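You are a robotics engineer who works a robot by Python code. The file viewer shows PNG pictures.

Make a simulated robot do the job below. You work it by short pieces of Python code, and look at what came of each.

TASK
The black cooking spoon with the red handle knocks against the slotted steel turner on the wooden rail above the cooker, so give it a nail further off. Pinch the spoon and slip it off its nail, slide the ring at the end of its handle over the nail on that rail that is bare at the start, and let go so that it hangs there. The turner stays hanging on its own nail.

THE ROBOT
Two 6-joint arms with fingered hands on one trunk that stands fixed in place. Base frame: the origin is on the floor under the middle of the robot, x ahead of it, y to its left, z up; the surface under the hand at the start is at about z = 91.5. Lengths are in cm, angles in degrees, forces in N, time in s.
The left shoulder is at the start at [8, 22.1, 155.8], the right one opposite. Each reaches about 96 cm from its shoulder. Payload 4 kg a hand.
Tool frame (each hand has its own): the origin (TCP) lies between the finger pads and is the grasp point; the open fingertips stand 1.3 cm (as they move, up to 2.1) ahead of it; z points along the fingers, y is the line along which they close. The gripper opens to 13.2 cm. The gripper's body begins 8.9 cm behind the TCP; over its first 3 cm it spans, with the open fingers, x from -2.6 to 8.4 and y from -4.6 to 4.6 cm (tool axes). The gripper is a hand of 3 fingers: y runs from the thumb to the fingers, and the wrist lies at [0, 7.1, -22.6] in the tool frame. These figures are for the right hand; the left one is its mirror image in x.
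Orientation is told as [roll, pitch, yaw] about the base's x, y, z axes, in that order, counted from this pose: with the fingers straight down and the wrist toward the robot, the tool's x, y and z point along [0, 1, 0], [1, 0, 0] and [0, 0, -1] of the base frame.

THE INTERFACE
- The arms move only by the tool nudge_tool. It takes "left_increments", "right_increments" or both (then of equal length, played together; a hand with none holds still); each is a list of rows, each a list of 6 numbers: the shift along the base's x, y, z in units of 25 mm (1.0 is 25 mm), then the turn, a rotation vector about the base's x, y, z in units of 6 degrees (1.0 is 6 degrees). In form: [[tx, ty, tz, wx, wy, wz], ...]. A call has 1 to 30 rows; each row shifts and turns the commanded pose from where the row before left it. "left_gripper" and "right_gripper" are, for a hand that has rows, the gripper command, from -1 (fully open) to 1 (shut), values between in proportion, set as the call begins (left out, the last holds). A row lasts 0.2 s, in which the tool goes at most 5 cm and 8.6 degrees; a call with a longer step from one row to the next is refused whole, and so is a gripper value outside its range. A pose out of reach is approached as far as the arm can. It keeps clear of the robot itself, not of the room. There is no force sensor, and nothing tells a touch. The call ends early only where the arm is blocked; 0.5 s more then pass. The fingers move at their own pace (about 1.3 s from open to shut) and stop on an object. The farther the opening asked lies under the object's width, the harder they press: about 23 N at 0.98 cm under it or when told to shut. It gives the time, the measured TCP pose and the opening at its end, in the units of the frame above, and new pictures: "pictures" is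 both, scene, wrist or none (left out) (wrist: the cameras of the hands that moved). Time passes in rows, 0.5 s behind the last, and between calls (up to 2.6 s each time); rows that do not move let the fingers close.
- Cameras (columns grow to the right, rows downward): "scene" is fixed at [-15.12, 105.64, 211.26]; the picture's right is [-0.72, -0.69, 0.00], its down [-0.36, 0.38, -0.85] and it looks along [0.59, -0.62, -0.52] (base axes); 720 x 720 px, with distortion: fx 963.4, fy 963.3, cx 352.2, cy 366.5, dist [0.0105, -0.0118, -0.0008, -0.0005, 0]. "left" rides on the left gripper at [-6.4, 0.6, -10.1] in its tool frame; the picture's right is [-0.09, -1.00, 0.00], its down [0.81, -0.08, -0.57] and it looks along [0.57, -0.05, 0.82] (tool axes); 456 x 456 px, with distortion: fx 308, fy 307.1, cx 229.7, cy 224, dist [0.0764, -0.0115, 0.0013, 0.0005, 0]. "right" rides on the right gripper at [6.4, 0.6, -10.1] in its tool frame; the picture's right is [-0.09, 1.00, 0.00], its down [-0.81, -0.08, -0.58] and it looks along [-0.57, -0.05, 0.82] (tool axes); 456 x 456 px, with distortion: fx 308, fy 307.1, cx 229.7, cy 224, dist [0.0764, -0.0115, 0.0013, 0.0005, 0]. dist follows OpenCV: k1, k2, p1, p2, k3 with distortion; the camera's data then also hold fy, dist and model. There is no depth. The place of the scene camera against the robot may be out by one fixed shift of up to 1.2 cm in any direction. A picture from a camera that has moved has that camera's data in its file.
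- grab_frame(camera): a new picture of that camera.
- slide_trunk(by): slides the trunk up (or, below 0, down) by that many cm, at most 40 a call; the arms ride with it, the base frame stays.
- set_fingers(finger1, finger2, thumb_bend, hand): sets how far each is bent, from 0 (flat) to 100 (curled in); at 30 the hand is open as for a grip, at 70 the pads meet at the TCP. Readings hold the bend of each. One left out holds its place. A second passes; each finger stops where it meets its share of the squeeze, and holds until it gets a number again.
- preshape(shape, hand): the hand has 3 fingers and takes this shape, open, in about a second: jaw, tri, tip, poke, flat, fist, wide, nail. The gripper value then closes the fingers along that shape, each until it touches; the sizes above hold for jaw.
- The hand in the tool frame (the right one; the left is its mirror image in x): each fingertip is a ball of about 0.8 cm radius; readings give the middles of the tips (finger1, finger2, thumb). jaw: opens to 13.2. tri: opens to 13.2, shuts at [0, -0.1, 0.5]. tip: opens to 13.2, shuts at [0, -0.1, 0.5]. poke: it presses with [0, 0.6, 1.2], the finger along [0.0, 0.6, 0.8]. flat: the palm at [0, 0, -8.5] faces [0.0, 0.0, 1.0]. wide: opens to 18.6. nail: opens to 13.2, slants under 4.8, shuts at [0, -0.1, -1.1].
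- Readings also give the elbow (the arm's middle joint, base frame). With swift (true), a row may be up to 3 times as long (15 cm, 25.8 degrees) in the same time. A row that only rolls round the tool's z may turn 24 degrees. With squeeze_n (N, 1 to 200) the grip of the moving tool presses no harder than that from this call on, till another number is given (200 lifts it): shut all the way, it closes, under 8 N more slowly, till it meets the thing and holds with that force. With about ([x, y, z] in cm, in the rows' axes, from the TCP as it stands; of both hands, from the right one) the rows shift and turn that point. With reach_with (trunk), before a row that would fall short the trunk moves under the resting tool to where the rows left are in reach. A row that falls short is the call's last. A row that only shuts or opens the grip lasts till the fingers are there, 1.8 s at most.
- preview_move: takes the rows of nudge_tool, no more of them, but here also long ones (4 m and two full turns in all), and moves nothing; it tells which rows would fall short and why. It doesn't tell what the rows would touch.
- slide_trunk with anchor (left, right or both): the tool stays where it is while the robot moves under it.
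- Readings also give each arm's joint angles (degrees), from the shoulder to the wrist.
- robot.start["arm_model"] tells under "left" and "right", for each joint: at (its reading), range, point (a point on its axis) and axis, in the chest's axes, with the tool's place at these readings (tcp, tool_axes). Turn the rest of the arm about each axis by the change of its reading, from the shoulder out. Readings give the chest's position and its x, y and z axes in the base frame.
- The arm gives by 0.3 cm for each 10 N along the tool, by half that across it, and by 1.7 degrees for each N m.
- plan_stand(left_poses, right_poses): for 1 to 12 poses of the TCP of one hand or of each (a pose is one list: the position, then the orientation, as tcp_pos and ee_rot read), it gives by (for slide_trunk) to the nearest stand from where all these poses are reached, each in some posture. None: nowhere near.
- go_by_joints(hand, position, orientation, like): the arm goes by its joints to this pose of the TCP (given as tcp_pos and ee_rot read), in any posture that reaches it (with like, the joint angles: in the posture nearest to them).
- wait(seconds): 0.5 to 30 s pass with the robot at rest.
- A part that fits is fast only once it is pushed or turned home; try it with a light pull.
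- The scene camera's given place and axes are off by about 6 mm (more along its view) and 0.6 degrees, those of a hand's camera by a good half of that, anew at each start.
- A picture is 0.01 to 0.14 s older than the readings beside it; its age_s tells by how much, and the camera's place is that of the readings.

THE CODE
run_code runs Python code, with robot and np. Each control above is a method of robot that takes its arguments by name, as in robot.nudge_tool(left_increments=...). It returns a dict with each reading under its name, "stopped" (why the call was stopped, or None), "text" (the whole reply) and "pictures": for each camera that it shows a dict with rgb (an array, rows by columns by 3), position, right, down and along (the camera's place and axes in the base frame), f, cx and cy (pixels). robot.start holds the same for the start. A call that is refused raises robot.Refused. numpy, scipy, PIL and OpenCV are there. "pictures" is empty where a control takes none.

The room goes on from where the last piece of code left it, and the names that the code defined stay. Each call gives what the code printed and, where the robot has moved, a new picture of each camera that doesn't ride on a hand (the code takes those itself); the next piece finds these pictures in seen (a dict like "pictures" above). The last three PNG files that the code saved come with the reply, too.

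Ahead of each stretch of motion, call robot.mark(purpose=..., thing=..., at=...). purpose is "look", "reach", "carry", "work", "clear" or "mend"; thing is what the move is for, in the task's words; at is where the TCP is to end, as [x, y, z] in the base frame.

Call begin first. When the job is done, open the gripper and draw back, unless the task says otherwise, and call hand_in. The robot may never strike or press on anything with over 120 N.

Request:
begin()

```text
The code runs in /workdir/runs/start0.
t: 0.0
left_tcp_pos: [23.06, 25.04, 169.43]
left_ee_rot: [0.0, 0.0, 0.1]
left_finger_gap: 13.18
left_shape: jaw
left_bend: [30.0, 30.0, 30.0]
left_fingertips: [[-1.17, 7.48, 0.56], [1.25, 7.31, 0.51], [-0.05, -7.54, 0.43]]
left_joint angles: [8.0, 92.7, 0.0, 120.6, 5.3, 107.1, -4.6]
left_elbow: [44.86, 27.14, 161.35]
right_tcp_pos: [60.02, -22.12, 94.31]
right_ee_rot: [0.0, 0.1, 0.0]
right_finger_gap: 13.2
right_shape: jaw
right_bend: [30.0, 30.0, 30.0]
right_fingertips: [[1.24, 7.34, 0.48], [-1.23, 7.36, 0.53], [0.02, -7.5, 0.41]]
right_joint angles: [0.0, 38.9, 0.0, 37.1, 0.0, -115.8, 0.0]
right_elbow: [34.39, -22.25, 128.73]
trunk travel left (down, up): [-81.1, 2.9]
chest position: [0.58, -0.03, 155.85]
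chest axes: [[1.0, 0.0, -0.0033], [0.0, 1.0, -0.0002], [0.0033, 0.0002, 1.0]]
at 0 s; pictures: scene
```

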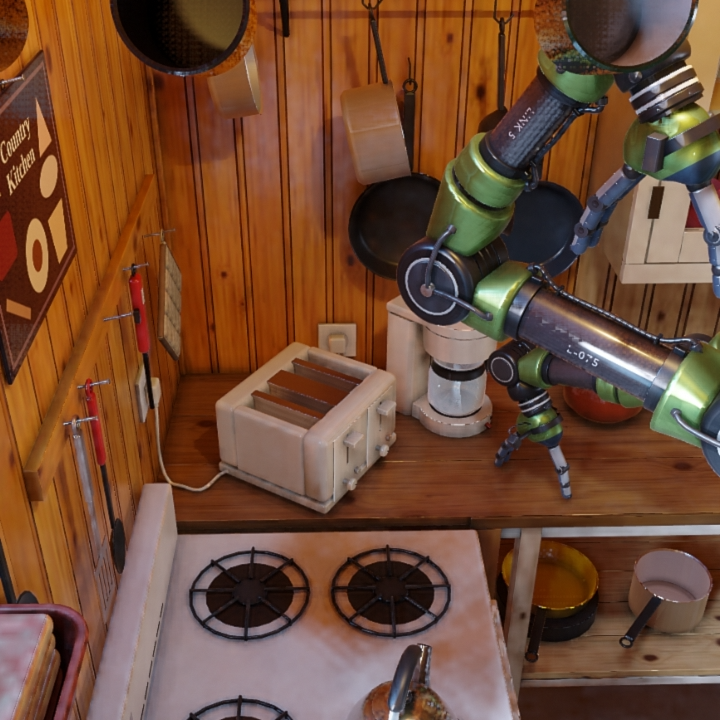

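```python
from PIL import Image
import cv2, json
print(robot.start.keys())
for k,v in robot.start.items():
    if k not in('pictures','text'): print(k, v)
fr={}
for c in ['scene','left','right']:
    r=robot.grab_frame(camera=c)
    print(r['text'])
    fr[c]=r['pictures'][c]
    print({k:v for k,v in fr[c].items() if k!='rgb'})
im=Image.fromarray(fr['scene']['rgb'])
im.crop((0,200,240,640)).resize((720,1320),Image.LANCZOS).save('a.png')
Image.fromarray(fr['left']['rgb']).resize((912,912),Image.LANCZOS).save('b.png')
Image.fromarray(fr['right']['rgb']).resize((912,912),Image.LANCZOS).save('c.png')
```

```text
dict_keys(['stopped', 'text', 't', 'left_tcp_pos', 'left_ee_rot', 'left_finger_gap', 'left_shape', 'left_bend', 'left_fingertips', 'left_joint angles', 'left_elbow', 'right_tcp_pos', 'right_ee_rot', 'right_finger_gap', 'right_shape', 'right_bend', 'right_fingertips', 'right_joint angles', 'right_elbow', 'trunk travel left (down, up)', 'chest position', 'chest axes', 'pictures', 'arm_model'])
stopped None
t 0.0
left_tcp_pos [23.06, 25.04, 169.43]
left_ee_rot [0.0, 0.0, 0.1]
left_finger_gap 13.18
left_shape jaw
left_bend [30.0, 30.0, 30.0]
left_fingertips [[-1.17, 7.48, 0.56], [1.25, 7.31, 0.51], [-0.05, -7.54, 0.43]]
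left_joint angles [8.0, 92.7, 0.0, 120.6, 5.3, 107.1, -4.6]
left_elbow [44.86, 27.14, 161.35]
right_tcp_pos [60.02, -22.12, 94.31]
right_ee_rot [0.0, 0.1, 0.0]
right_finger_gap 13.2
right_shape jaw
right_bend [30.0, 30.0, 30.0]
right_fingertips [[1.24, 7.34, 0.48], [-1.23, 7.36, 0.53], [0.02, -7.5, 0.41]]
right_joint angles [0.0, 38.9, 0.0, 37.1, 0.0, -115.8, 0.0]
right_elbow [34.39, -22.25, 128.73]
trunk travel left (down, up) [-81.1, 2.9]
chest position [0.58, -0.03, 155.85]
chest axes [[1.0, 0.0, -0.0033], [0.0, 1.0, -0.0002], [0.0033, 0.0002, 1.0]]
arm_model {'left': {'at': [7.97, 92.67, 0.0, 120.56, 5.33, 107.11, -4.55], 'range': [[-107.0, 107.0], [-66.0, 124.0], [0.0, 0.0], [2.0, 147.0], [-164.0, 164.0], [-115.0, 115.0], [-172.0, 172.0]], 'point': [[7.46, 22.05, 10.4], [7.49, 22.05, 0.04], [18.62, 23.61, 0.6], [44.39, 27.22, 5.7], [41.56, 26.82, 16.92], [28.88, 25.05, 36.34], [24.41, 25.06, 30.95]], 'axis': [[-0.0033, -0.0002, 1.0], [0.1386, -0.9904, 0.0003], [0.0, 0.0, 0.0], [0.1386, -0.9904, 0.0003], [0.5454, 0.0761, -0.8347], [0.0612, -0.9968, -0.0509], [0.6385, -0.0001, 0.7697]], 'slides': [False, False, False, False, False, False, False], 'tcp': [21.94, 25.06, 13.74], 'tool_axes': [[-0.0001, 1.0, 0.0002], [1.0, 0.0001, 0.0056], [0.0056, 0.0002, -1.0]]}, 'right': {'at': [0.0, 38.87, 0.0, 37.1, -0.01, -115.85, 0.0], 'range': [[-107.0, 107.0], [-66.0, 124.0], [0.0, 0.0], [2.0, 147.0], [-164.0, 164.0], [-115.0, 115.0], [-172.0, 172.0]], 'point': [[7.46, -22.12, 10.4], [7.49, -22.11, 0.03], [14.58, -22.11, -8.7], [34.07, -22.11, -26.69], [43.78, -22.11, -33.0], [66.37, -22.11, -38.56], [61.89, -22.11, -43.95]], 'axis': [[0.0033, 0.0002, -1.0], [0.0, -1.0, -0.0002], [0.0, 0.0, 0.0], [0.0, -1.0, -0.0002], [0.9709, 0.0, -0.2393], [0.0, -1.0, -0.0001], [-0.6387, 0.0001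, -0.7695]], 'slides': [False, False, False, False, False, False, False], 'tcp': [59.42, -22.1, -61.16], 'tool_axes': [[0.0, 1.0, 0.0001], [1.0, 0.0, 0.0053], [0.0053, 0.0001, -1.0]]}}
taken
{'position': array([-15.12, 105.64, 211.26]), 'right': array([-0.7218, -0.6921,  0.    ]), 'down': array([-0.362 ,  0.3775, -0.8523]), 'along': array([ 0.5899, -0.6152, -0.523 ]), 'f': 963.4, 'cx': 352.2, 'cy': 366.5, 'fy': 963.3, 'dist': array([ 0.0105, -0.0118, -0.0008, -0.0005,  0.    ]), 'model': 'radial', 'age_s': 0.105}
taken
{'position': array([ 23.72,  18.88, 179.42]), 'right': array([-9.957e-01, -9.330e-02,  5.000e-04]), 'down': array([-0.076 ,  0.8145,  0.575 ]), 'along': array([-0.0541,  0.5725, -0.8181]), 'f': 308.0, 'cx': 229.7, 'cy': 224.0, 'fy': 307.1, 'dist': array([ 0.0764, -0.0115,  0.0013,  0.0005,  0.    ]), 'model': 'radial', 'age_s': 0.105}
taken
{'position': array([ 60.71, -15.7 , 104.5 ]), 'right': array([ 9.956e-01, -9.400e-02,  9.000e-04]), 'down': array([-0.0774, -0.8141,  0.5756]), 'along': array([-0.0533, -0.5731, -0.8177]), 'f': 308.0, 'cx': 229.7, 'cy': 224.0, 'fy': 307.1, 'dist': array([ 0.0764, -0.0115,  0.0013,  0.0005,  0.    ]), 'model': 'radial', 'age_s': 0.081}
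at 0 s; pictures: a.png, b.png, c.png
```

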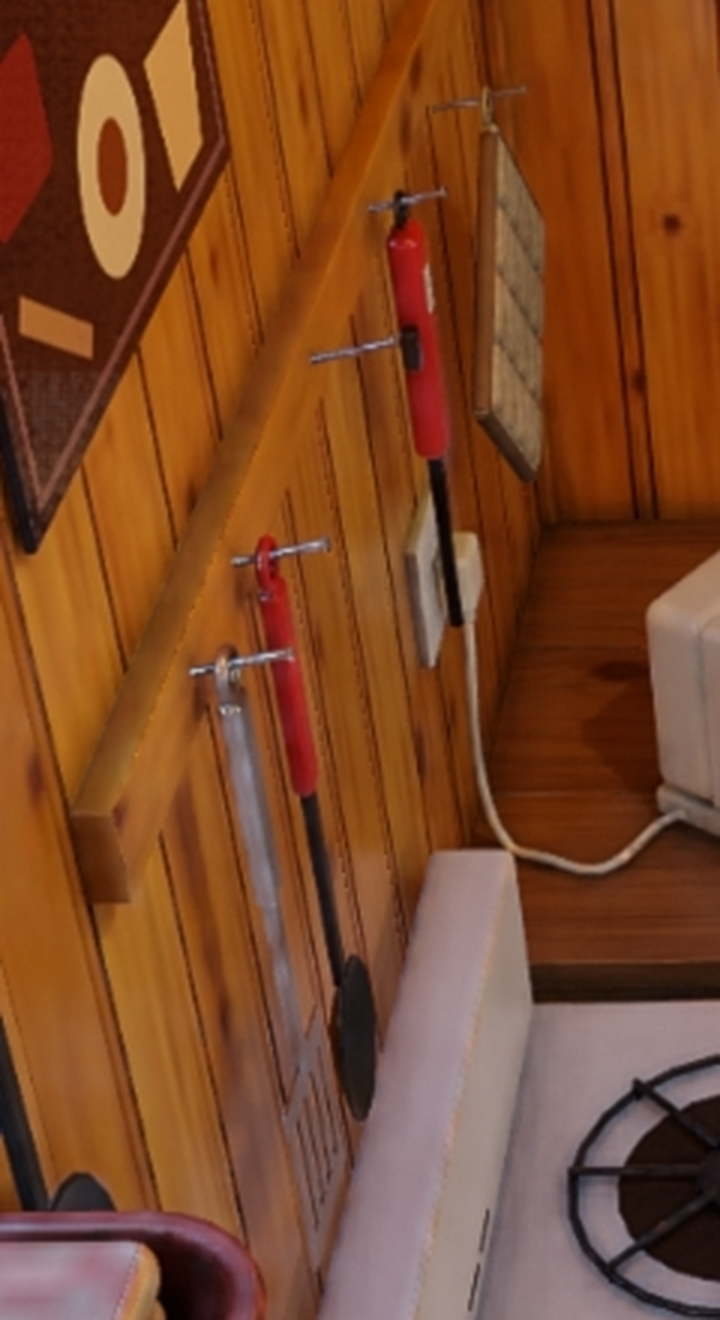

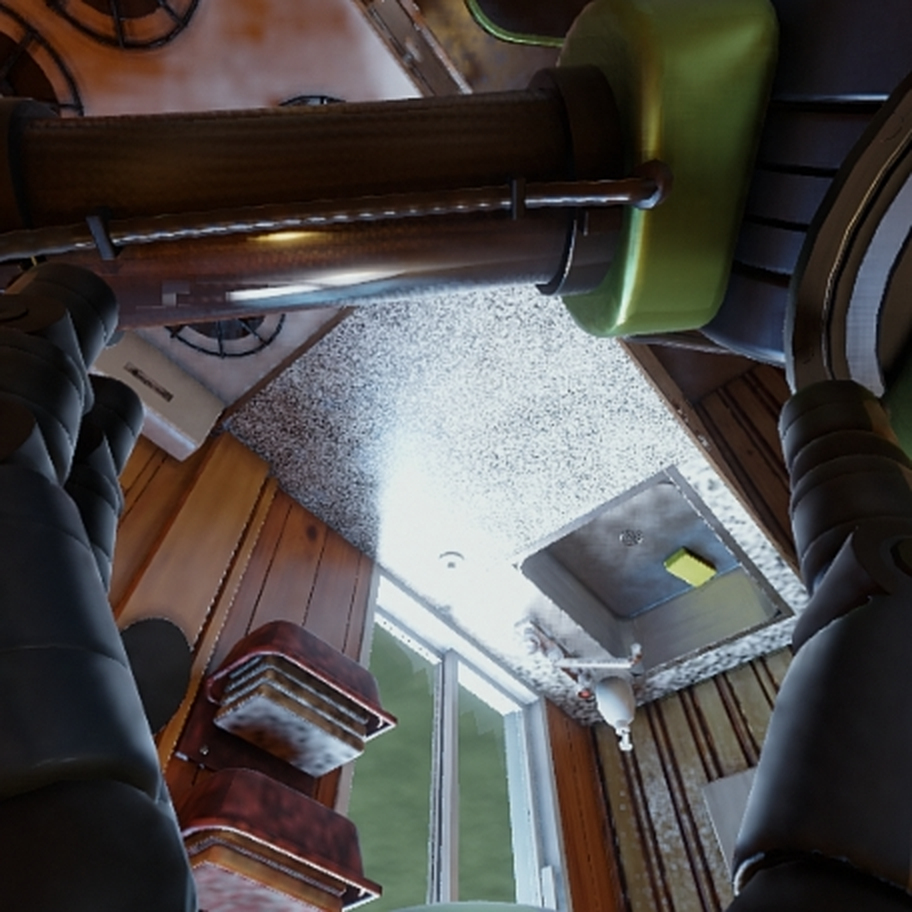

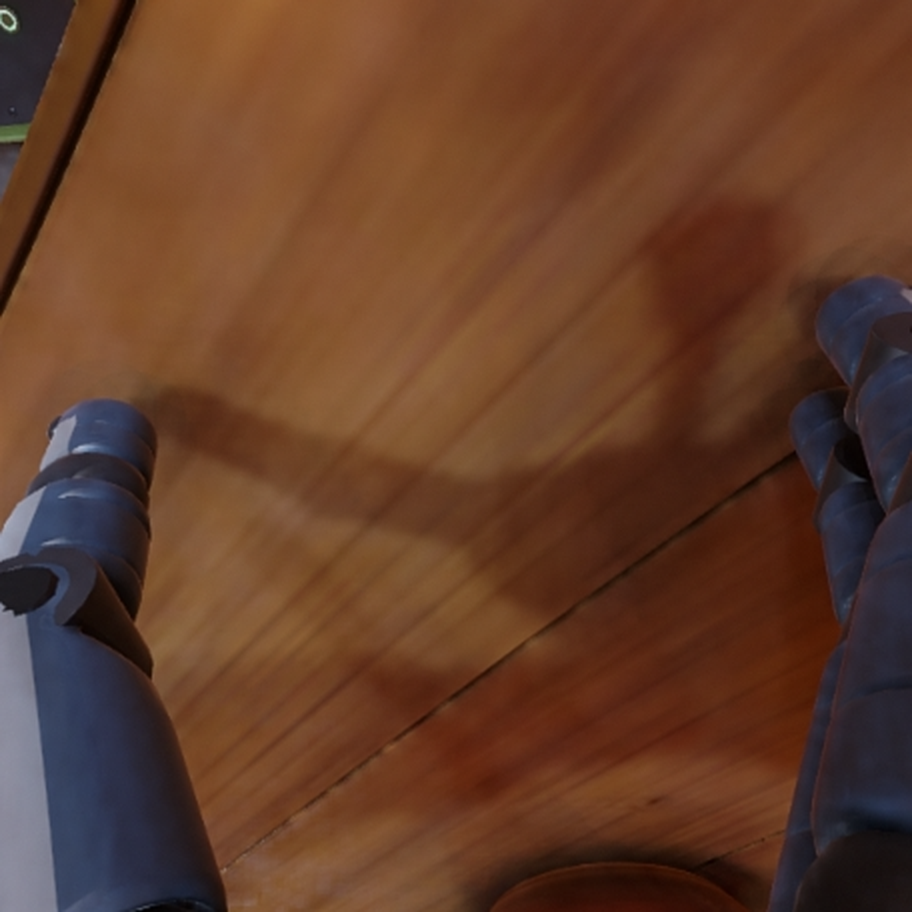

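```python
from scipy.spatial.transform import Rotation as Rot
np.set_printoptions(precision=2,suppress=True)
def ray(cam,u,v):
    K=np.array([[cam['f'],0,cam['cx']],[0,cam['fy'],cam['cy']],[0,0,1]])
    p=cv2.undistortPoints(np.array([[[u,v]]],float),K,np.array(cam['dist'],float))[0,0]
    d=p[0]*np.array(cam['right'])+p[1]*np.array(cam['down'])+np.array(cam['along'])
    return np.array(cam['position'],float),d/np.linalg.norm(d)
def proj(cam,P):
    K=np.array([[cam['f'],0,cam['cx']],[0,cam['fy'],cam['cy']],[0,0,1]])
    P=np.atleast_2d(np.array(P,float))-cam['position']
    Q=np.c_[P@cam['right'],P@cam['down'],P@cam['along']]
    return cv2.projectPoints(Q,np.zeros(3),np.zeros(3),K,np.array(cam['dist'],float))[0][:,0]
def hit(cam,u,v,n,d0):
    o,d=ray(cam,u,v); n=np.array(n,float)
    return o+d*(d0-n@o)/(n@d)
S=fr['scene']
for nm,(u,v) in dict(corner=(181,375),wallfront=(158,480),back1=(400,372),edge1=(180,521),edge2=(718,513),edge3=(480,517), stoveFL=(178,535),stoveFR=(476,531),stoveR2=(518,718)).items():
    print(nm,hit(S,u,v,[0,0,1],91.5))
def crop(cam,box,s,name,grid=10):
    from PIL import ImageDraw
    im=Image.fromarray(cam['rgb']).crop(box)
    im=im.resize((im.width*s,im.height*s),Image.BICUBIC)
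    d=ImageDraw.Draw(im)
    if grid:
        for x in range((box[0]//grid+1)*grid,box[2],grid):
            X=(x-box[0]+.5)*s; d.line([(X,0),(X,8)],fill='cyan'); d.text((X-8,10),str(x),fill='cyan')
        for y in range((box[1]//grid+1)*grid,box[3],grid):
            Y=(y-box[1]+.5)*s; d.line([(0,Y),(8,Y)],fill='cyan'); d.text((10,Y-5),str(y),fill='cyan')
    im.save(name); return im
crop(S,(40,360,140,480),9,'a.png')
crop(S,(90,220,190,360),8,'b.png')
crop(S,(60,460,190,640),6,'c.png')
```

```text
corner [146.25  -4.73  91.5 ]
wallfront [117.94  22.78  91.5 ]
back1 [110.12 -41.24  91.5 ]
edge1 [104.84  27.39  91.5 ]
edge2 [ 32.76 -44.91  91.5 ]
edge3 [ 64.74 -12.63  91.5 ]
stoveFL [101.96  30.06  91.5 ]
stoveFR [62.86 -8.94 91.5 ]
stoveR2 [32.8  19.96 91.5 ]
at 0 s; pictures: a.png, b.png, c.png
```

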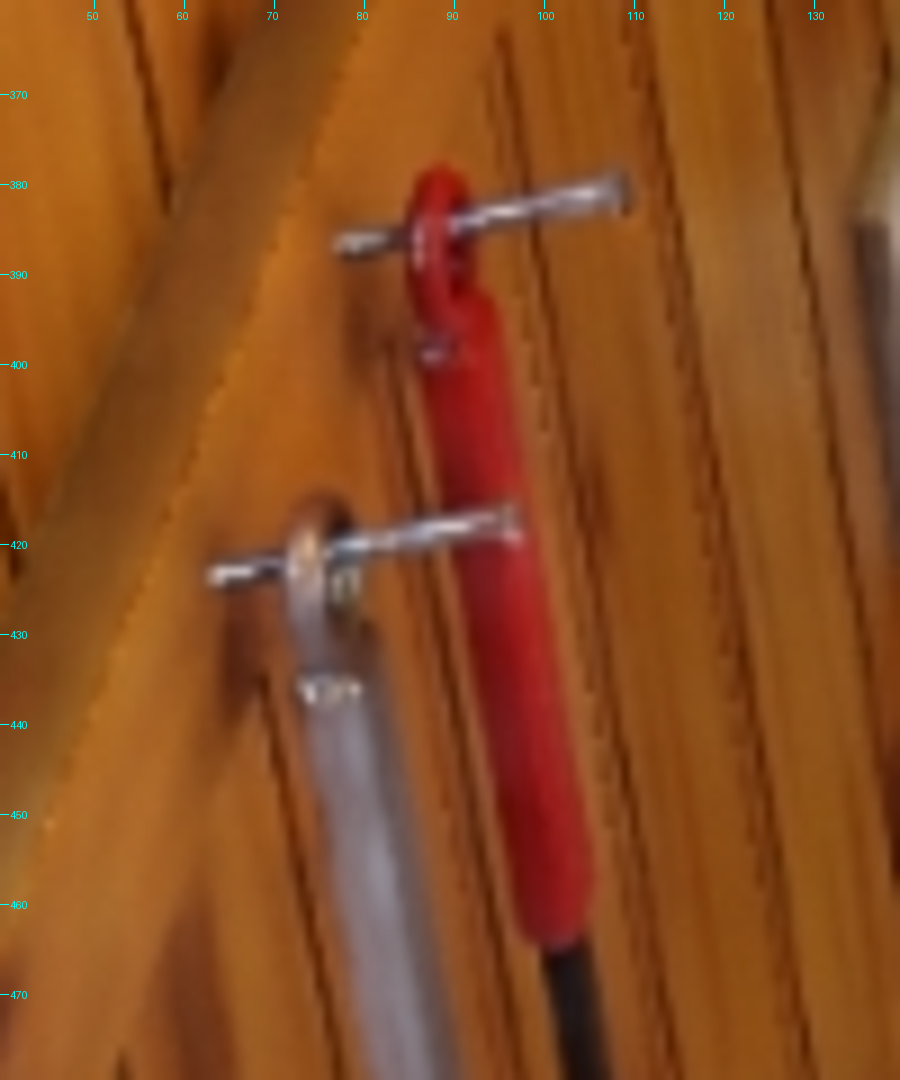

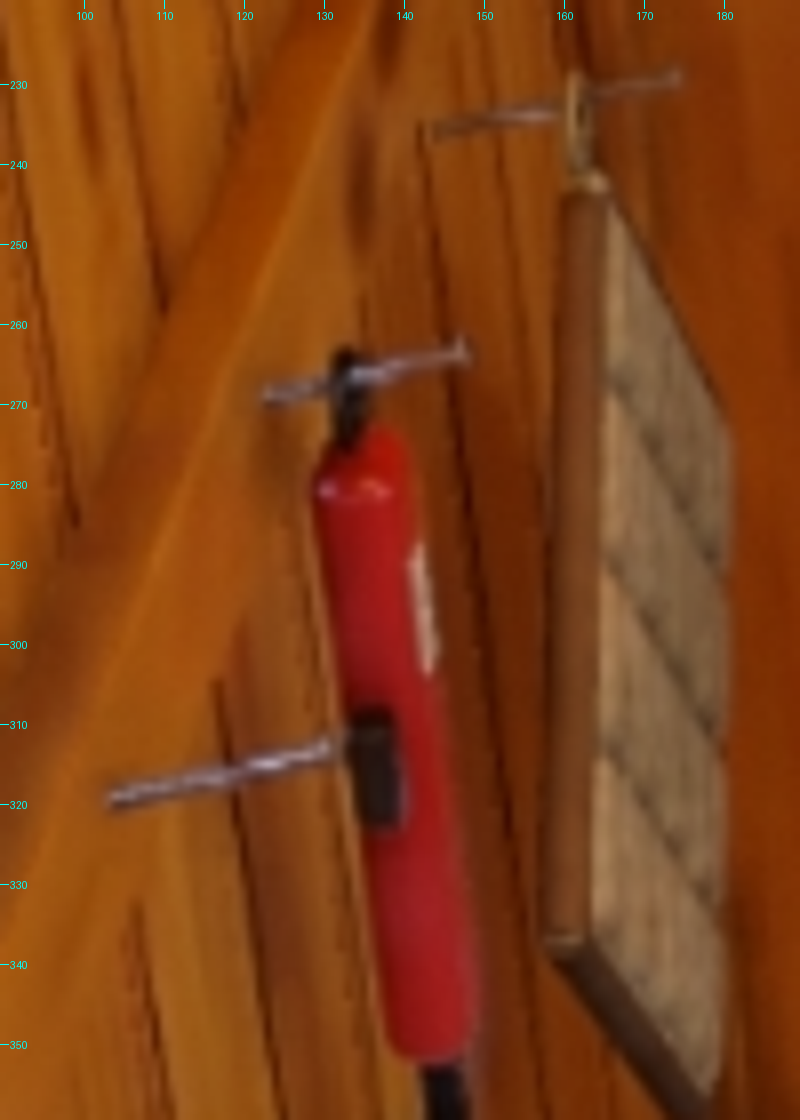

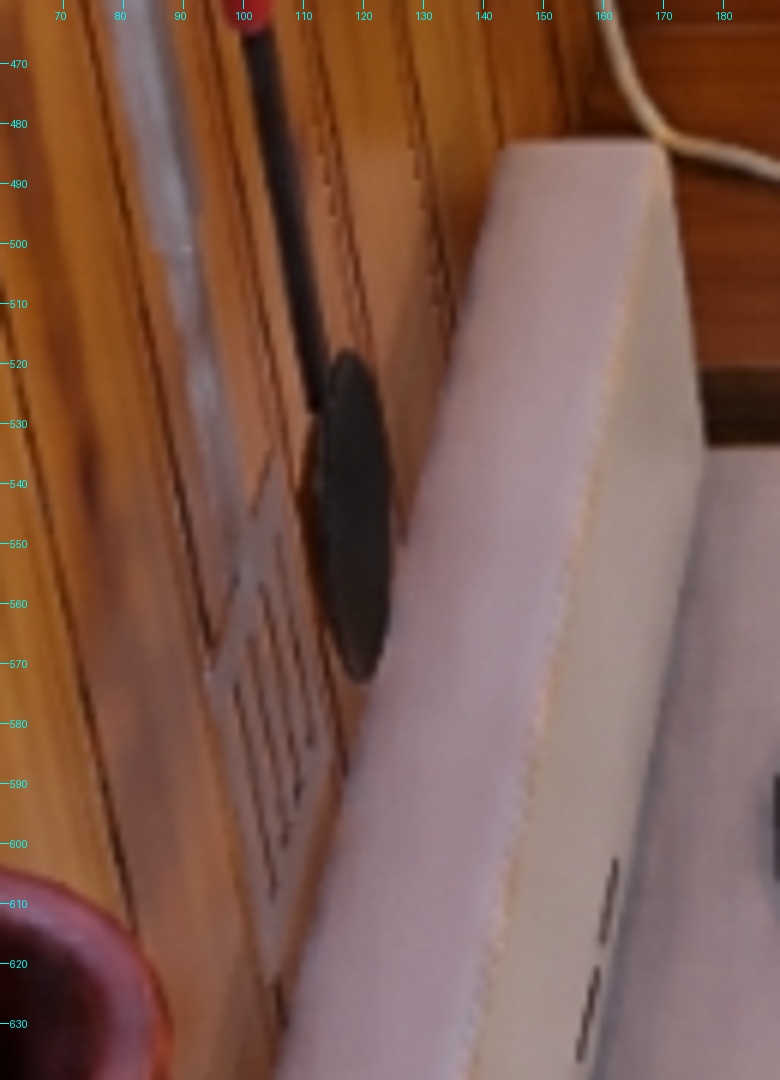

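```python
N=np.array([1,1,0])/2**.5; A=np.array([1,-1,0])/2**.5; Z=np.array([0,0,1.])
def W(p): p=np.array(p,float); return np.array([p@A,p@N,p@Z]).T
def B(a,n,z): return a*A+n*N+z*Z
crop(S,(10,420,90,520),9,'a.png')
for d0 in (99.8,97.8):
  print(d0)
  for nm,(u,v) in dict(turner=(63,423.5),spoon=(77,386.7),bare=(103,319.3),lighter=(122,269),holder=(143.5,236),railend_top=(38,471),railend_bot=(43,500),railwall_top=(24,470),railwall_bot=(31,500),railfar=(155,175)).items():
    p=hit(S,u,v,N,d0); print(nm,W(p),p)
for nm,r0,t0 in [('turner',(63,423.5),(97,417.5)),('spoon',(77,386.7),(109,381)),('bare',(103,319.3),(133,312.3)),('lighter',(122,269),(147.5,263.5))]:
    p=hit(S,*r0,N,97.8); q=hit(S,*t0,A,p@A); print(nm,W(p),W(q))
p=hit(S,77,386.7,N,97.8)
for nm,uv in dict(ringtop=(88.5,378),handletop=(90,394),handlebot=(101,463),bowltop=(117,520),bowlbot=(119.5,572)).items():
    print(nm,W(hit(S,*uv,A,p@A)))
print(W([8,22.1,155.8]),W([8,-22.1,155.8]),W([60,-22,94]),W([23,25,169]))
```

```text
99.8
turner [ 19.45  99.8  138.61] [ 84.32  56.82 138.61]
spoon [ 27.92  99.8  138.91] [ 90.31  50.83 138.91]
bare [ 46.38  99.8  139.44] [103.36  37.78 139.44]
lighter [ 62.92  99.8  140.06] [115.06  26.08 140.06]
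holder [ 83.16  99.8  137.16] [129.37  11.77 137.16]
railend_top [  7.57  99.8  139.95] [ 75.92  65.22 139.95]
railend_bot [  7.19  99.8  135.8 ] [ 75.65  65.49 135.8 ]
railwall_top [  3.5   99.8  143.24] [ 73.05  68.09 143.24]
railwall_bot [  3.59  99.8  138.76] [ 73.1   68.03 138.76]
railfar [101.12  99.8  142.53] [142.07  -0.93 142.53]
97.8
turner [ 13.59  97.8  142.67] [ 78.77  59.54 142.67]
spoon [ 21.59  97.8  142.95] [ 84.42  53.89 142.95]
bare [ 39.01  97.8  143.46] [ 96.74  41.57 143.46]
lighter [ 54.63  97.8  144.04] [107.79  30.52 144.04]
holder [ 73.74  97.8  141.3 ] [121.3   17.01 141.3 ]
railend_top [  2.37  97.8  143.94] [ 70.83  67.48 143.94]
railend_bot [  2.01  97.8  140.01] [ 70.58  67.73 140.01]
railwall_top [ -1.46  97.8  147.04] [ 68.12  70.19 147.04]
railwall_bot [ -1.39  97.8  142.81] [ 68.18  70.13 142.81]
railfar [ 90.69  97.8  146.37] [133.29   5.02 146.37]
turner [ 13.59  97.8  142.67] [ 13.59  93.49 143.51]
spoon [ 21.59  97.8  142.95] [ 21.59  93.53 143.78]
bare [ 39.01  97.8  143.46] [ 39.01  93.31 144.57]
lighter [ 54.63  97.8  144.04] [ 54.63  93.65 144.96]
ringtop [ 21.59  96.11 144.28]
handletop [ 21.59  96.27 141.79]
handlebot [ 21.59  96.38 130.44]
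bowltop [ 21.59  95.48 120.2 ]
bowlbot [ 21.59  96.38 110.16]
[ -9.97  21.28 155.8 ] [ 21.28  -9.97 155.8 ] [57.98 26.87 94.  ] [ -1.41  33.94 169.  ]
at 0 s; pictures: a.png
```

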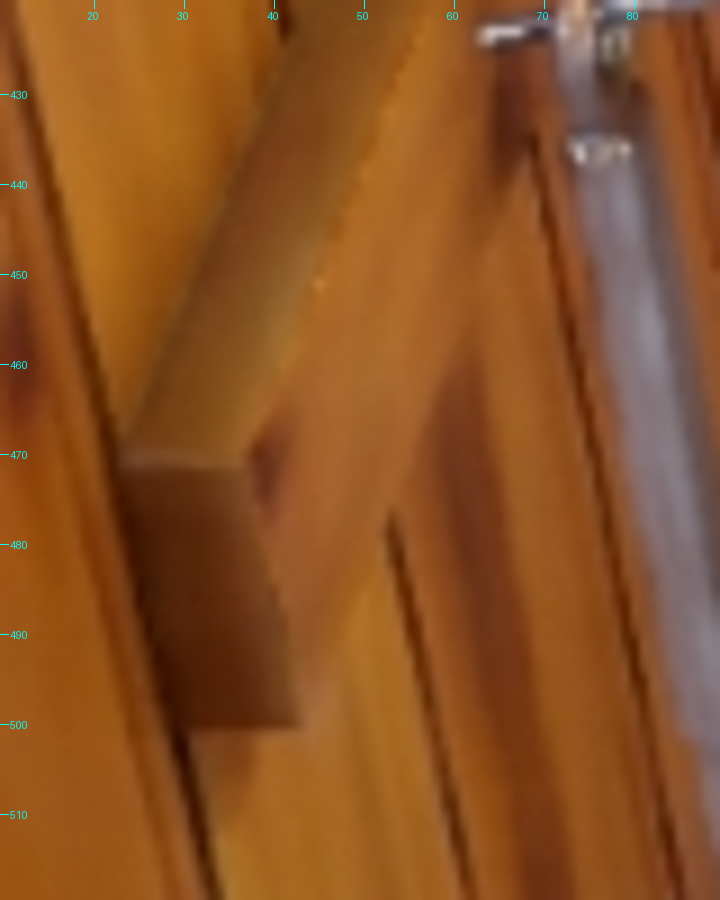

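```python
crop(S,(480,0,720,200),4,'a.png',20)
crop(S,(0,0,320,200),3,'b.png',20)
R0=np.array([[0,1,0],[1,0,0],[0,0,-1.]]).T
def rpy2R(e): return Rot.from_euler('xyz',e,degrees=True).as_matrix()@R0
def R2rpy(R): return Rot.from_matrix(R@R0.T).as_euler('xyz',degrees=True)
Rg=np.c_[-Z,-A,N]
print(np.linalg.det(Rg),R2rpy(Rg), Rot.from_matrix(Rg@R0.T).as_rotvec(degrees=True))
for a in (22,39,46):
  for n in (80,90,97):
    r=robot.plan_stand(left_poses=[list(B(a,n,137))+list(R2rpy(Rg))]); print(a,n,r['text'])
```

```text
0.9999999999999999 [-90.   0. 135.] [ -41.77 -100.84  100.84]
22 80 by: 0.0
22 90 by: 0.0
22 97 by: -20.0
39 80 by: -10.0
39 90 by: -20.0
39 97 by: -10.0
46 80 by: -20.0
46 90 by: -10.0
46 97 by: None
at 0 s; pictures: scene, a.png, b.png
```

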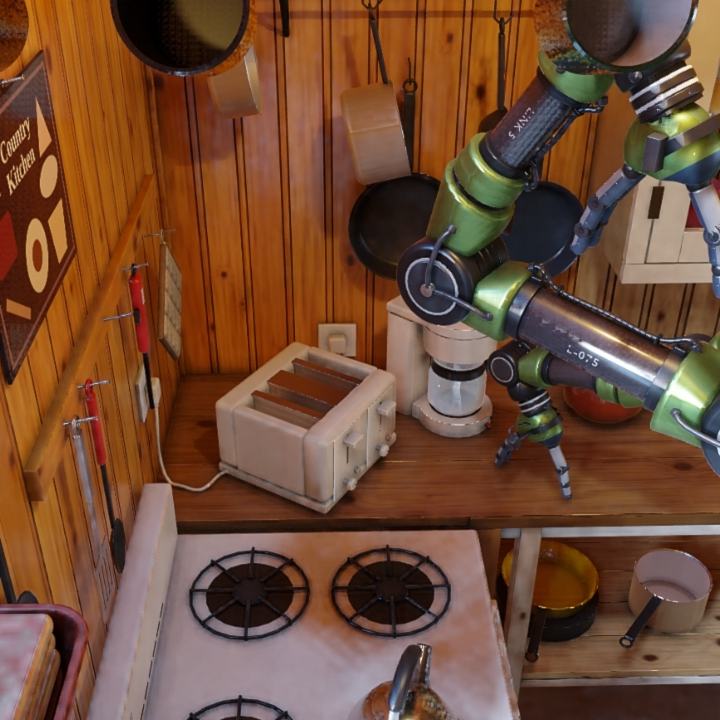

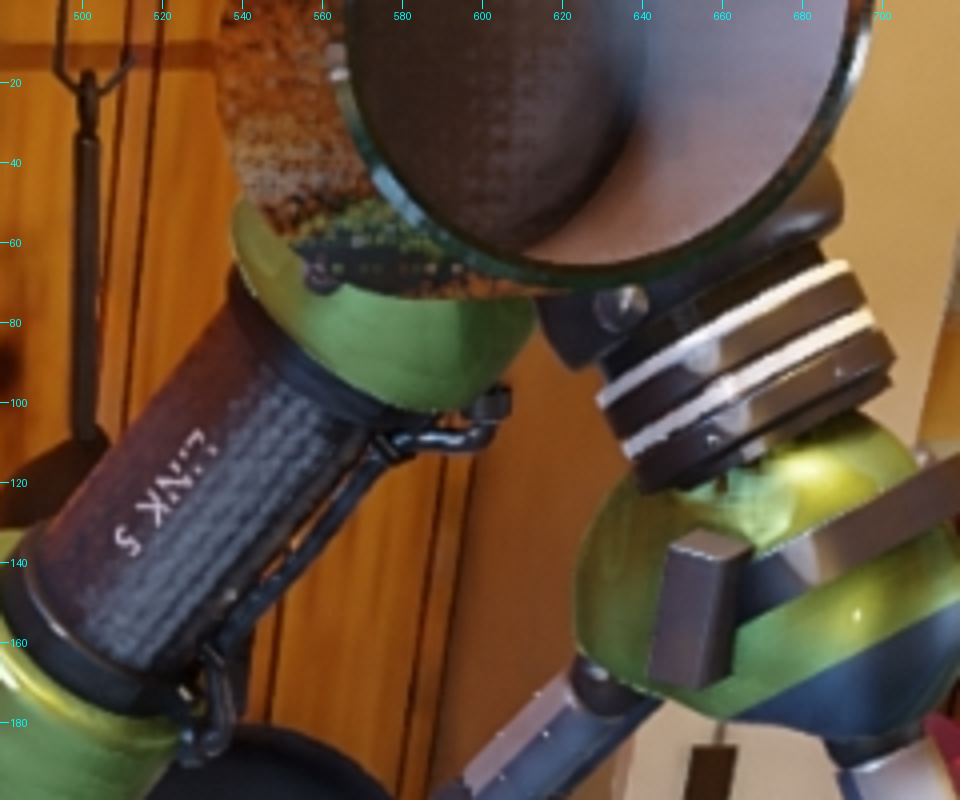

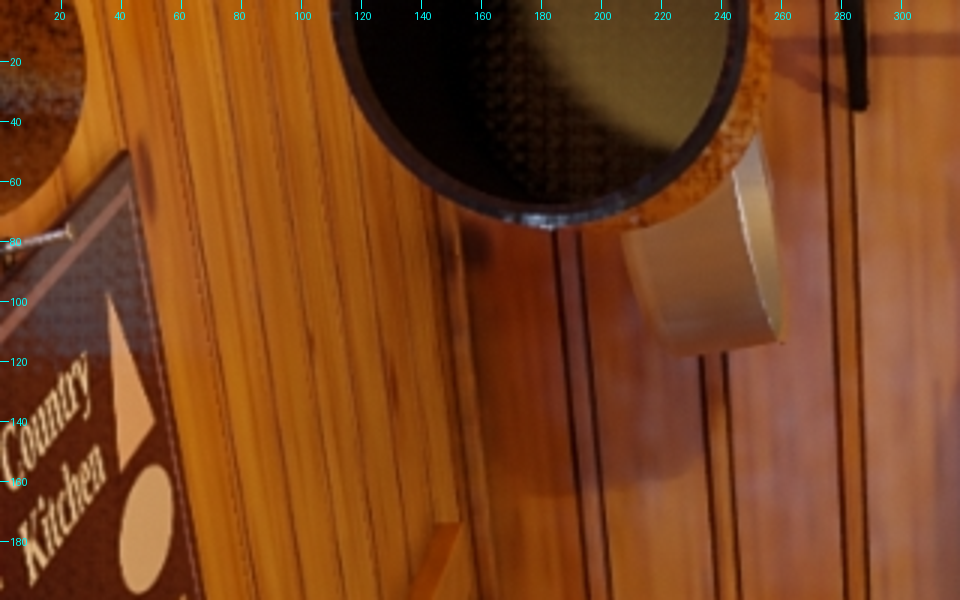

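```python
from scipy.optimize import least_squares
am=robot.start['arm_model']['left']
C0=np.array(robot.start['chest position']); CA=np.array(robot.start['chest axes']).T
idx=[0,1,3,4,5,6]
def fk(q,chest=C0):
    R=np.eye(3); t=np.zeros(3); pts=[]
    for k,i in enumerate(idx):
        p=np.array(am['point'][i]); ax=np.array(am['axis'][i]); ax=ax/np.linalg.norm(ax)
        pts.append(R@p+t)
        Ri=Rot.from_rotvec(ax*np.radians(q[k]-am['at'][i])).as_matrix()
        t=t+R@(p-Ri@p); R=R@Ri
    P=R@np.array(am['tcp'])+t; Rt=R@np.array(am['tool_axes']).T
    return CA@P+chest, CA@Rt, np.array([CA@x+chest for x in pts])
lo=np.array([am['range'][i][0] for i in idx]); hi=np.array([am['range'][i][1] for i in idx])
def ik(P,R,q0,chest=C0):
    def f(q):
        p,r,_=fk(q,chest); return np.r_[p-P,20*Rot.from_matrix(r@R.T).as_rotvec()]
    s=least_squares(f,np.clip(q0,lo+.1,hi-.1),bounds=(lo,hi)); return s.x,np.linalg.norm(s.fun)
q0=np.array([am['at'][i] for i in idx])
print(fk(q0)[0])
for nm,uv in dict(BR=(250,594),FR=(390,591),BLtop=(241,699),BRtop=(252,550),FRtop=(388,548)).items(): print(nm,W(hit(S,*uv,[0,0,1],93)))
for n in (50,53,56): print(n,W(hit(S,414,646,N,n)))
crop(S,(320,620,480,720),6,'a.png')
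for dz in (0,-5,-10,-15):
  print('trunk',dz)
  for a,n,z in ((22,78,140),(22,96.5,137),(22,90,138),(39,90,138),(39,96.5,137),(43,98,135)):
    best=[]
    for g in ([20,60,60,0,0,90],[20,60,60,90,-30,0],[20,60,60,-90,30,0],[20,60,60,0,-30,-90],[20,60,60,90,30,-160],[20,60,60,-90,-30,160]):
        q,e=ik(B(a,n,z),Rg,np.array(g,float),C0+[0,0,dz])
        if e<.05 and not any(np.abs(q-b).max()<2 for b in best): best.append(q)
    print((a,n,z),[np.round(b) for b in best], W(fk(best[0],C0+[0,0,dz])[2][2]) if best else None)
```

```text
[ 22.57  25.03 169.51]
BR [33.95 78.81 93.  ]
FR [34.15 55.06 93.  ]
BLtop [12.18 78.65 93.  ]
BRtop [44.84 79.21 93.  ]
FRtop [44.84 54.84 93.  ]
50 [38.77 50.   74.46]
53 [ 12.18  53.   103.76]
56 [-14.41  56.   133.06]
trunk 0
(22, 78, 140) [array([  9.,  16., 115.,   6., -41.,  85.])] [ -1.82  32.36 120.75]
(22, 96.5, 137) [array([ 20.,  36.,  76.,  35., -26.,  58.]), array([  20.,   36.,   76., -145.,   26., -122.])] [  0.81  43.96 127.72]
(22, 90, 138) [array([ 17.,  28.,  92.,  23., -32.,  70.]), array([  17.,   28.,   92., -157.,   32., -110.])] [ -0.03  39.59 124.42]
(39, 90, 138) [array([  3.,  43.,  64.,  -7., -18.,  97.])] [  9.29  42.43 131.24]
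(39, 96.5, 137) [array([ 7., 55., 41., 15., -6., 75.]), array([   7.,   55.,   41., -164.,    6., -106.])] [ 10.54  46.99 137.34]
(43, 98, 135) [] None
trunk -5
(22, 78, 140) [array([  9.,  20., 118.,   5., -48.,  86.])] [ -0.12  34.71 117.02]
(22, 96.5, 137) [array([ 20.,  39.,  80.,  29., -32.,  65.]), array([  20.,   39.,   80., -151.,   32., -115.])] [  1.37  45.14 123.94]
(22, 90, 138) [array([ 17.,  31.,  95.,  19., -38.,  75.]), array([  17.,   31.,   95., -161.,   38., -105.])] [  0.85  41.22 120.73]
(39, 90, 138) [array([  3.,  46.,  68.,  -5., -24.,  95.])] [  9.95  43.16 127.44]
(39, 96.5, 137) [array([  7.,  56.,  48.,   7., -13.,  83.])] [ 10.7   47.19 132.8 ]
(43, 98, 135) [] None
trunk -10
(22, 78, 140) [array([  9.,  26., 120.,   5., -56.,  87.])] [  1.8   37.35 113.83]
(22, 96.5, 137) [array([ 20.,  42.,  83.,  25., -37.,  70.]), array([  20.,   42.,   83., -155.,   37., -110.])] [  2.05  46.57 120.59]
(22, 90, 138) [array([ 17.,  35.,  98.,  17., -44.,  78.]), array([  17.,   35.,   98., -163.,   44., -102.])] [  1.86  43.11 117.47]
(39, 90, 138) [array([  3.,  49.,  71.,  -4., -30.,  94.])] [ 10.8   44.1  124.12]
(39, 96.5, 137) [array([  7.,  58.,  52.,   5., -20.,  86.])] [ 11.11  47.71 129.08]
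(43, 98, 135) [array([ 5., 70., 23., -4., -3., 94.])] [ 13.74  49.2  136.72]
trunk -15
(22, 78, 140) [array([  9.,  32., 121.,   5., -63.,  88.])] [  3.83  40.14 111.24]
(22, 96.5, 137) [array([ 20.,  46.,  84.,  22., -43.,  73.]), array([  20.,   46.,   84., -158.,   43., -107.])] [  2.8   48.17 117.69]
(22, 90, 138) [array([ 17.,  40.,  99.,  15., -50.,  80.])] [  2.96  45.15 114.67]
(39, 90, 138) [array([  3.,  53.,  73.,  -4., -35.,  93.])] [ 11.75  45.15 121.27]
(39, 96.5, 137) [array([  7.,  61.,  54.,   4., -25.,  87.])] [ 11.66  48.4  125.99]
(43, 98, 135) [array([  5.,  71.,  31.,  -1., -11.,  91.])] [ 13.8   49.26 132.05]
at 0 s; pictures: a.png
```

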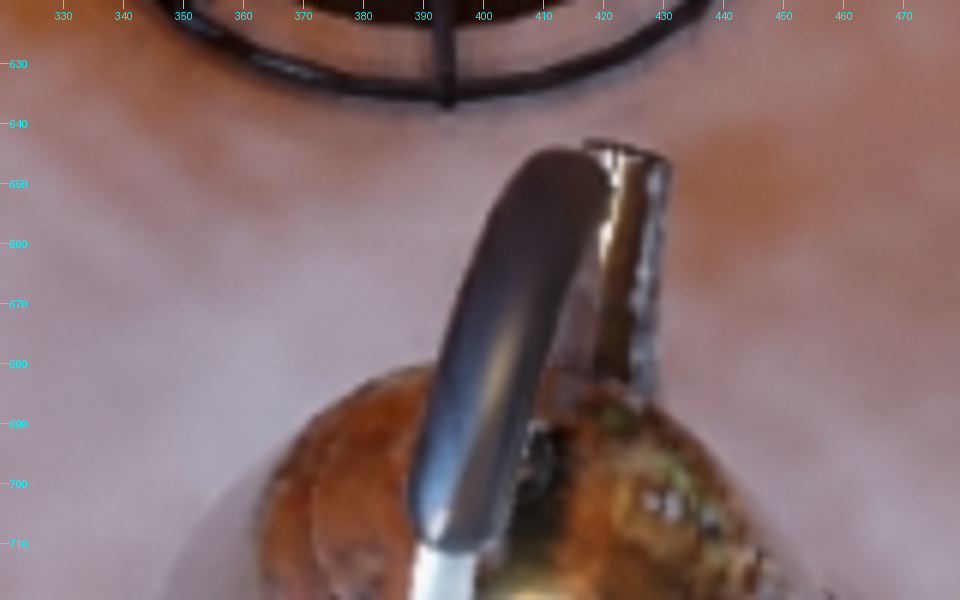

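```python
def rows_from(poses,P,R):
    out=[]
    for p,r in poses:
        out.append(list((p-P)/2.5)+list(Rot.from_matrix(r@R.T).as_rotvec(degrees=True)/6)); P,R=p,r
    return out
Pst=np.array(robot.start['left_tcp_pos']); Rst=rpy2R(robot.start['left_ee_rot'])
P1=B(26,74,148)
q1,e=ik(P1,Rg,np.array([9,20,110,5,-41,85.])); print(q1,e)
def jpath(ctrl,n=300):
    t=np.linspace(0,1,n)[:,None]
    return (1-t)**2*q0+2*t*(1-t)*ctrl+t**2*q1
hand=np.array([[0,8.3,0.5],[0,-8.3,.5],[0,0,1],[-8.4,0,-10]])
for ctrl in ((q0+q1)/2, np.array([6,45,105,3,60,40.]),np.array([6,40,100,3,60,60.]),np.array([6,50,90,3,50,60.]),np.array([6,35,100,3,70,70.])):
    Q=jpath(ctrl); F=[fk(q) for q in Q]
    P=np.array([f[0] for f in F]); 
    ang=sum(Rot.from_matrix(F[i+1][1]@F[i][1].T).magnitude() for i in range(len(F)-1))*57.3
    H=np.array([f[0]+hand@f[1].T for f in F])
    print(ctrl,'len',np.linalg.norm(np.diff(P,axis=0),axis=1).sum(),'ang',ang,'maxz',H[:,:,2].max())
    for i in range(0,300,37): print('   ',W(P[i]),'wr',W(F[i][2][4]),'el',W(F[i][2][2]),Q[i].round())
# straight Cartesian for comparison
rv=Rot.from_matrix(Rg@Rst.T).as_rotvec()
poses=[(Pst+(P1-Pst)*t,Rot.from_rotvec(rv*t).as_matrix()@Rst) for t in np.linspace(0,1,21)[1:]]
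print(robot.preview_move(left_increments=rows_from(poses,Pst,Rst))['text'])
q=q0
for p,r in poses:
    q,e=ik(p,r,q); print(q.round(),round(e,2))
```

```text
[  1.32  23.1  120.17  -4.6  -53.36  92.75] 3.559968326821905e-12
[  4.65  57.88 120.37   0.37  26.88  44.1 ] len 98.9043554222749 ang 247.81494848135372 maxz 197.3180292096537
    [ -1.74  33.66 169.51] wr [  3.22  38.61 192.09] el [ 12.58  51.04 161.4 ] [  8.  93. 121.   5. 107.  -5.]
    [ -5.83  30.99 172.02] wr [  6.66  42.53 188.44] el [ 13.26  51.04 155.76] [  7.  84. 121.   4.  87.   7.]
    [ -7.51  30.96 178.13] wr [  9.84  45.89 184.05] el [ 13.41  50.36 150.11] [  6.  75. 120.   3.  67.  20.]
    [ -5.57  34.93 185.28] wr [ 12.67  48.61 179.01] el [ 13.01  49.03 144.6 ] [  6.  67. 120.   2.  48.  32.]
    [  0.15  42.94 190.1 ] wr [ 15.06  50.64 173.44] el [ 12.06  47.11 139.35] [  5.  58. 120.   0.  28.  44.]
    [  8.49  53.52 189.5 ] wr [ 16.94  51.95 167.47] el [ 10.55  44.64 134.46] [  4.  50. 120.  -1.   8.  56.]
    [ 17.26  64.07 181.85] wr [ 18.26  52.54 161.23] el [  8.5   41.7  130.06] [  3.  41. 120.  -2. -12.  68.]
    [ 23.82  71.67 167.65] wr [ 18.94  52.39 154.86] el [  5.96  38.38 126.24] [  2.  32. 120.  -3. -32.  80.]
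    [ 26.05  74.07 149.53] wr [ 18.97  51.53 148.5 ] el [  2.97  34.75 123.08] [  1.  24. 120.  -4. -52.  92.]
[  6.  45. 105.   3.  60.  40.] len 81.58440253165253 ang 247.46153290893415 maxz 190.72088615432867
    [ -1.74  33.66 169.51] wr [  3.22  38.61 192.09] el [ 12.58  51.04 161.4 ] [  8.  93. 121.   5. 107.  -5.]
    [ -3.53  34.04 170.81] wr [  8.69  45.39 187.56] el [ 13.08  51.11 153.92] [  7.  81. 117.   5.  94.   7.]
    [ -4.03  35.73 174.69] wr [ 13.14  50.53 181.42] el [ 12.78  50.08 147.02] [  7.  71. 115.   4.  80.  18.]
    [ -2.    40.04 179.73] wr [ 16.44  53.9  174.52] el [ 11.84  48.21 140.9 ] [  6.  61. 113.   3.  63.  30.]
    [  3.12  47.35 183.41] wr [ 18.61  55.64 167.58] el [ 10.43  45.77 135.65] [  5.  52. 113.   2.  44.  42.]
    [ 10.66  56.74 182.97] wr [ 19.79  55.98 161.18] el [  8.7   43.01 131.3 ] [  4.  44. 113.   0.  23.  54.]
    [ 18.71  66.08 176.64] wr [ 20.13  55.24 155.68] el [  6.78  40.13 127.79] [  4.  36. 114.  -1.   1.  66.]
    [ 24.65  72.67 164.59] wr [ 19.83  53.7  151.32] el [  4.8   37.3  125.06] [  3.  29. 117.  -3. -24.  79.]
    [ 26.12  74.15 149.27] wr [ 19.02  51.62 148.19] el [  2.86  34.65 123.  ] [  1.  24. 120.  -4. -51.  92.]
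[  6.  40. 100.   3.  60.  60.] len 79.84925405358975 ang 247.77073710601056 maxz 189.4205157145219
    [ -1.74  33.66 169.51] wr [  3.22  38.61 192.09] el [ 12.58  51.04 161.4 ] [  8.  93. 121.   5. 107.  -5.]
    [ -3.69  34.95 171.09] wr [  9.44  46.37 187.1 ] el [ 13.05  51.08 153.21] [  7.  80. 116.   5.  94.  11.]
    [ -3.86  37.72 175.29] wr [ 14.33  52.04 180.13] el [ 12.59  49.84 145.83] [  7.  69. 113.   4.  80.  25.]
    [ -0.96  43.24 180.08] wr [ 17.74  55.52 172.42] el [ 11.44  47.71 139.5 ] [  6.  58. 111.   3.  63.  39.]
    [  5.07  51.37 182.61] wr [ 19.78  57.04 164.98] el [  9.85  45.07 134.28] [  5.  49. 110.   2.  44.  52.]
    [ 12.96  60.63 180.57] wr [ 20.68  57.02 158.52] el [  8.03  42.22 130.14] [  4.  41. 111.   0.  23.  63.]
    [ 20.5   68.77 173.28] wr [ 20.71  55.89 153.45] el [  6.16  39.42 126.97] [  4.  34. 112.  -1.   1.  74.]
    [ 25.42  73.72 161.89] wr [ 20.11  54.01 149.97] el [  4.38  36.84 124.63] [  3.  28. 116.  -3. -24.  83.]
    [ 26.14  74.18 149.02] wr [ 19.04  51.64 148.08] el [  2.82  34.61 122.97] [  1.  23. 120.  -4. -51.  92.]
[ 6. 50. 90.  3. 50. 60.] len 87.71147519091922 ang 247.51845843820527 maxz 193.466061222836
    [ -1.74  33.66 169.51] wr [  3.22  38.61 192.09] el [ 12.58  51.04 161.4 ] [  8.  93. 121.   5. 107.  -5.]
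    [ -4.03  34.55 173.18] wr [  9.48  46.43 188.53] el [ 13.1   51.14 154.63] [  7.  82. 114.   5.  92.  11.]
    [ -3.68  37.98 179.16] wr [ 14.68  52.49 182.51] el [ 12.94  50.29 148.21] [  7.  73. 109.   4.  76.  25.]
    [  0.26  44.72 184.63] wr [ 18.5   56.47 175.23] el [ 12.2   48.66 142.32] [  6.  63. 106.   3.  58.  39.]
    [  7.24  53.94 186.53] wr [ 20.9   58.4  167.75] el [ 10.97  46.43 137.06] [  5.  54. 105.   2.  39.  52.]
    [ 15.47  63.54 183.04] wr [ 21.99  58.56 160.87] el [  9.34  43.76 132.49] [  4.  46. 106.   0.  19.  63.]
    [ 22.58  71.16 174.27] wr [ 21.95  57.29 155.13] el [  7.39  40.82 128.65] [  4.  38. 109.  -1.  -3.  74.]
    [ 26.54  75.   162.02] wr [ 20.95  54.93 150.85] el [  5.22  37.76 125.51] [  3.  31. 113.  -3. -27.  83.]
    [ 26.22  74.26 149.  ] wr [ 19.12  51.72 148.14] el [  2.9   34.69 123.03] [  1.  24. 120.  -4. -51.  92.]
[  6.  35. 100.   3.  70.  70.] len 76.03979352086047 ang 248.8361151112877 maxz 186.87485020921434
    [ -1.74  33.66 169.51] wr [  3.22  38.61 192.09] el [ 12.58  51.04 161.4 ] [  8.  93. 121.   5. 107.  -5.]
    [ -3.38  35.84 170.24] wr [  9.8   46.84 186.5 ] el [ 13.02  51.04 152.5 ] [  7.  79. 116.   5.  97.  13.]
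    [ -3.63  38.82 173.52] wr [ 14.8   52.64 178.84] el [ 12.37  49.57 144.66] [  7.  67. 113.   4.  83.  29.]
    [ -0.99  44.09 177.77] wr [ 18.14  56.01 170.61] el [ 11.    47.17 138.13] [  6.  56. 111.   3.  68.  44.]
    [  4.82  51.82 180.22] wr [ 20.    57.31 162.94] el [  9.23  44.32 132.95] [  5.  47. 110.   2.  49.  57.]
    [ 12.62  60.71 178.49] wr [ 20.72  57.07 156.58] el [  7.32  41.4  129.03] [  4.  39. 111.   0.  28.  68.]
    [ 20.23  68.66 171.75] wr [ 20.64  55.81 151.91] el [  5.51  38.69 126.18] [  4.  32. 112.  -1.   4.  78.]
    [ 25.29  73.6  161.06] wr [ 20.02  53.91 149.07] el [  3.95  36.37 124.21] [  3.  27. 116.  -3. -22.  86.]
    [ 26.14  74.17 148.95] wr [ 19.03  51.63 148.01] el [  2.78  34.56 122.94] [  1.  23. 120.  -4. -51.  92.]
left hand would fall short: row 2, 3, 4, 5, 6, 7, 8, 9, 10, 11, 12, 13, 14, 15, 16, 17, 18, 19, 20 (row 2: joint 5 at its end (1 is at the shoulder); short by 1.7 cm and 5.0 degrees; another posture of the arm reaches the last pose; with reach_with the robot looks for a place from which the rows are in reach)
left fingertips at the last pose, as now bent (base frame): [[65.6, 39.7, 149.2], [65.6, 39.7, 146.8], [76.1, 29.1, 148.0]]
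[ 12.  91. 120.   2. 114.  -6.] 0.0
[ 17.  89. 123.  -2. 115.  -9.] 1.93
[ 23.  88. 125.  -7. 115. -15.] 4.22
[ 32.  86. 129. -15. 115. -25.] 5.87
[ 39.  83. 133. -23. 115. -33.] 6.89
[ 43.  79. 136. -32. 115. -39.] 7.52
[ 46.  75. 139. -40. 115. -45.] 7.97
[ 47.  69. 141. -49. 115. -50.] 8.32
[ 47.  63. 143. -58. 115. -56.] 8.57
[ 45.  56. 144. -70. 115. -65.] 8.59
[ 41.  47. 145. -85. 115. -76.] 8.1
[  34.   40.  146. -103.  115.  -88.] 6.84
[  27.   36.  146. -121.  115.  -95.] 4.92
[  20.   35.  145. -135.  115.  -98.] 2.57
[  15.   36.  142. -146.  115.  -98.] 0.0
[  12.   31.  140. -155.  103. -101.] 0.0
[   9.   27.  137. -162.   90. -101.] 0.0
[   8.   24.  133. -164.   78. -100.] 1.0
[   8.   22.  128. -164.   65. -100.] 2.3
[   8.   21.  122. -164.   52. -100.] 3.55
at 0 s; pictures: scene
```

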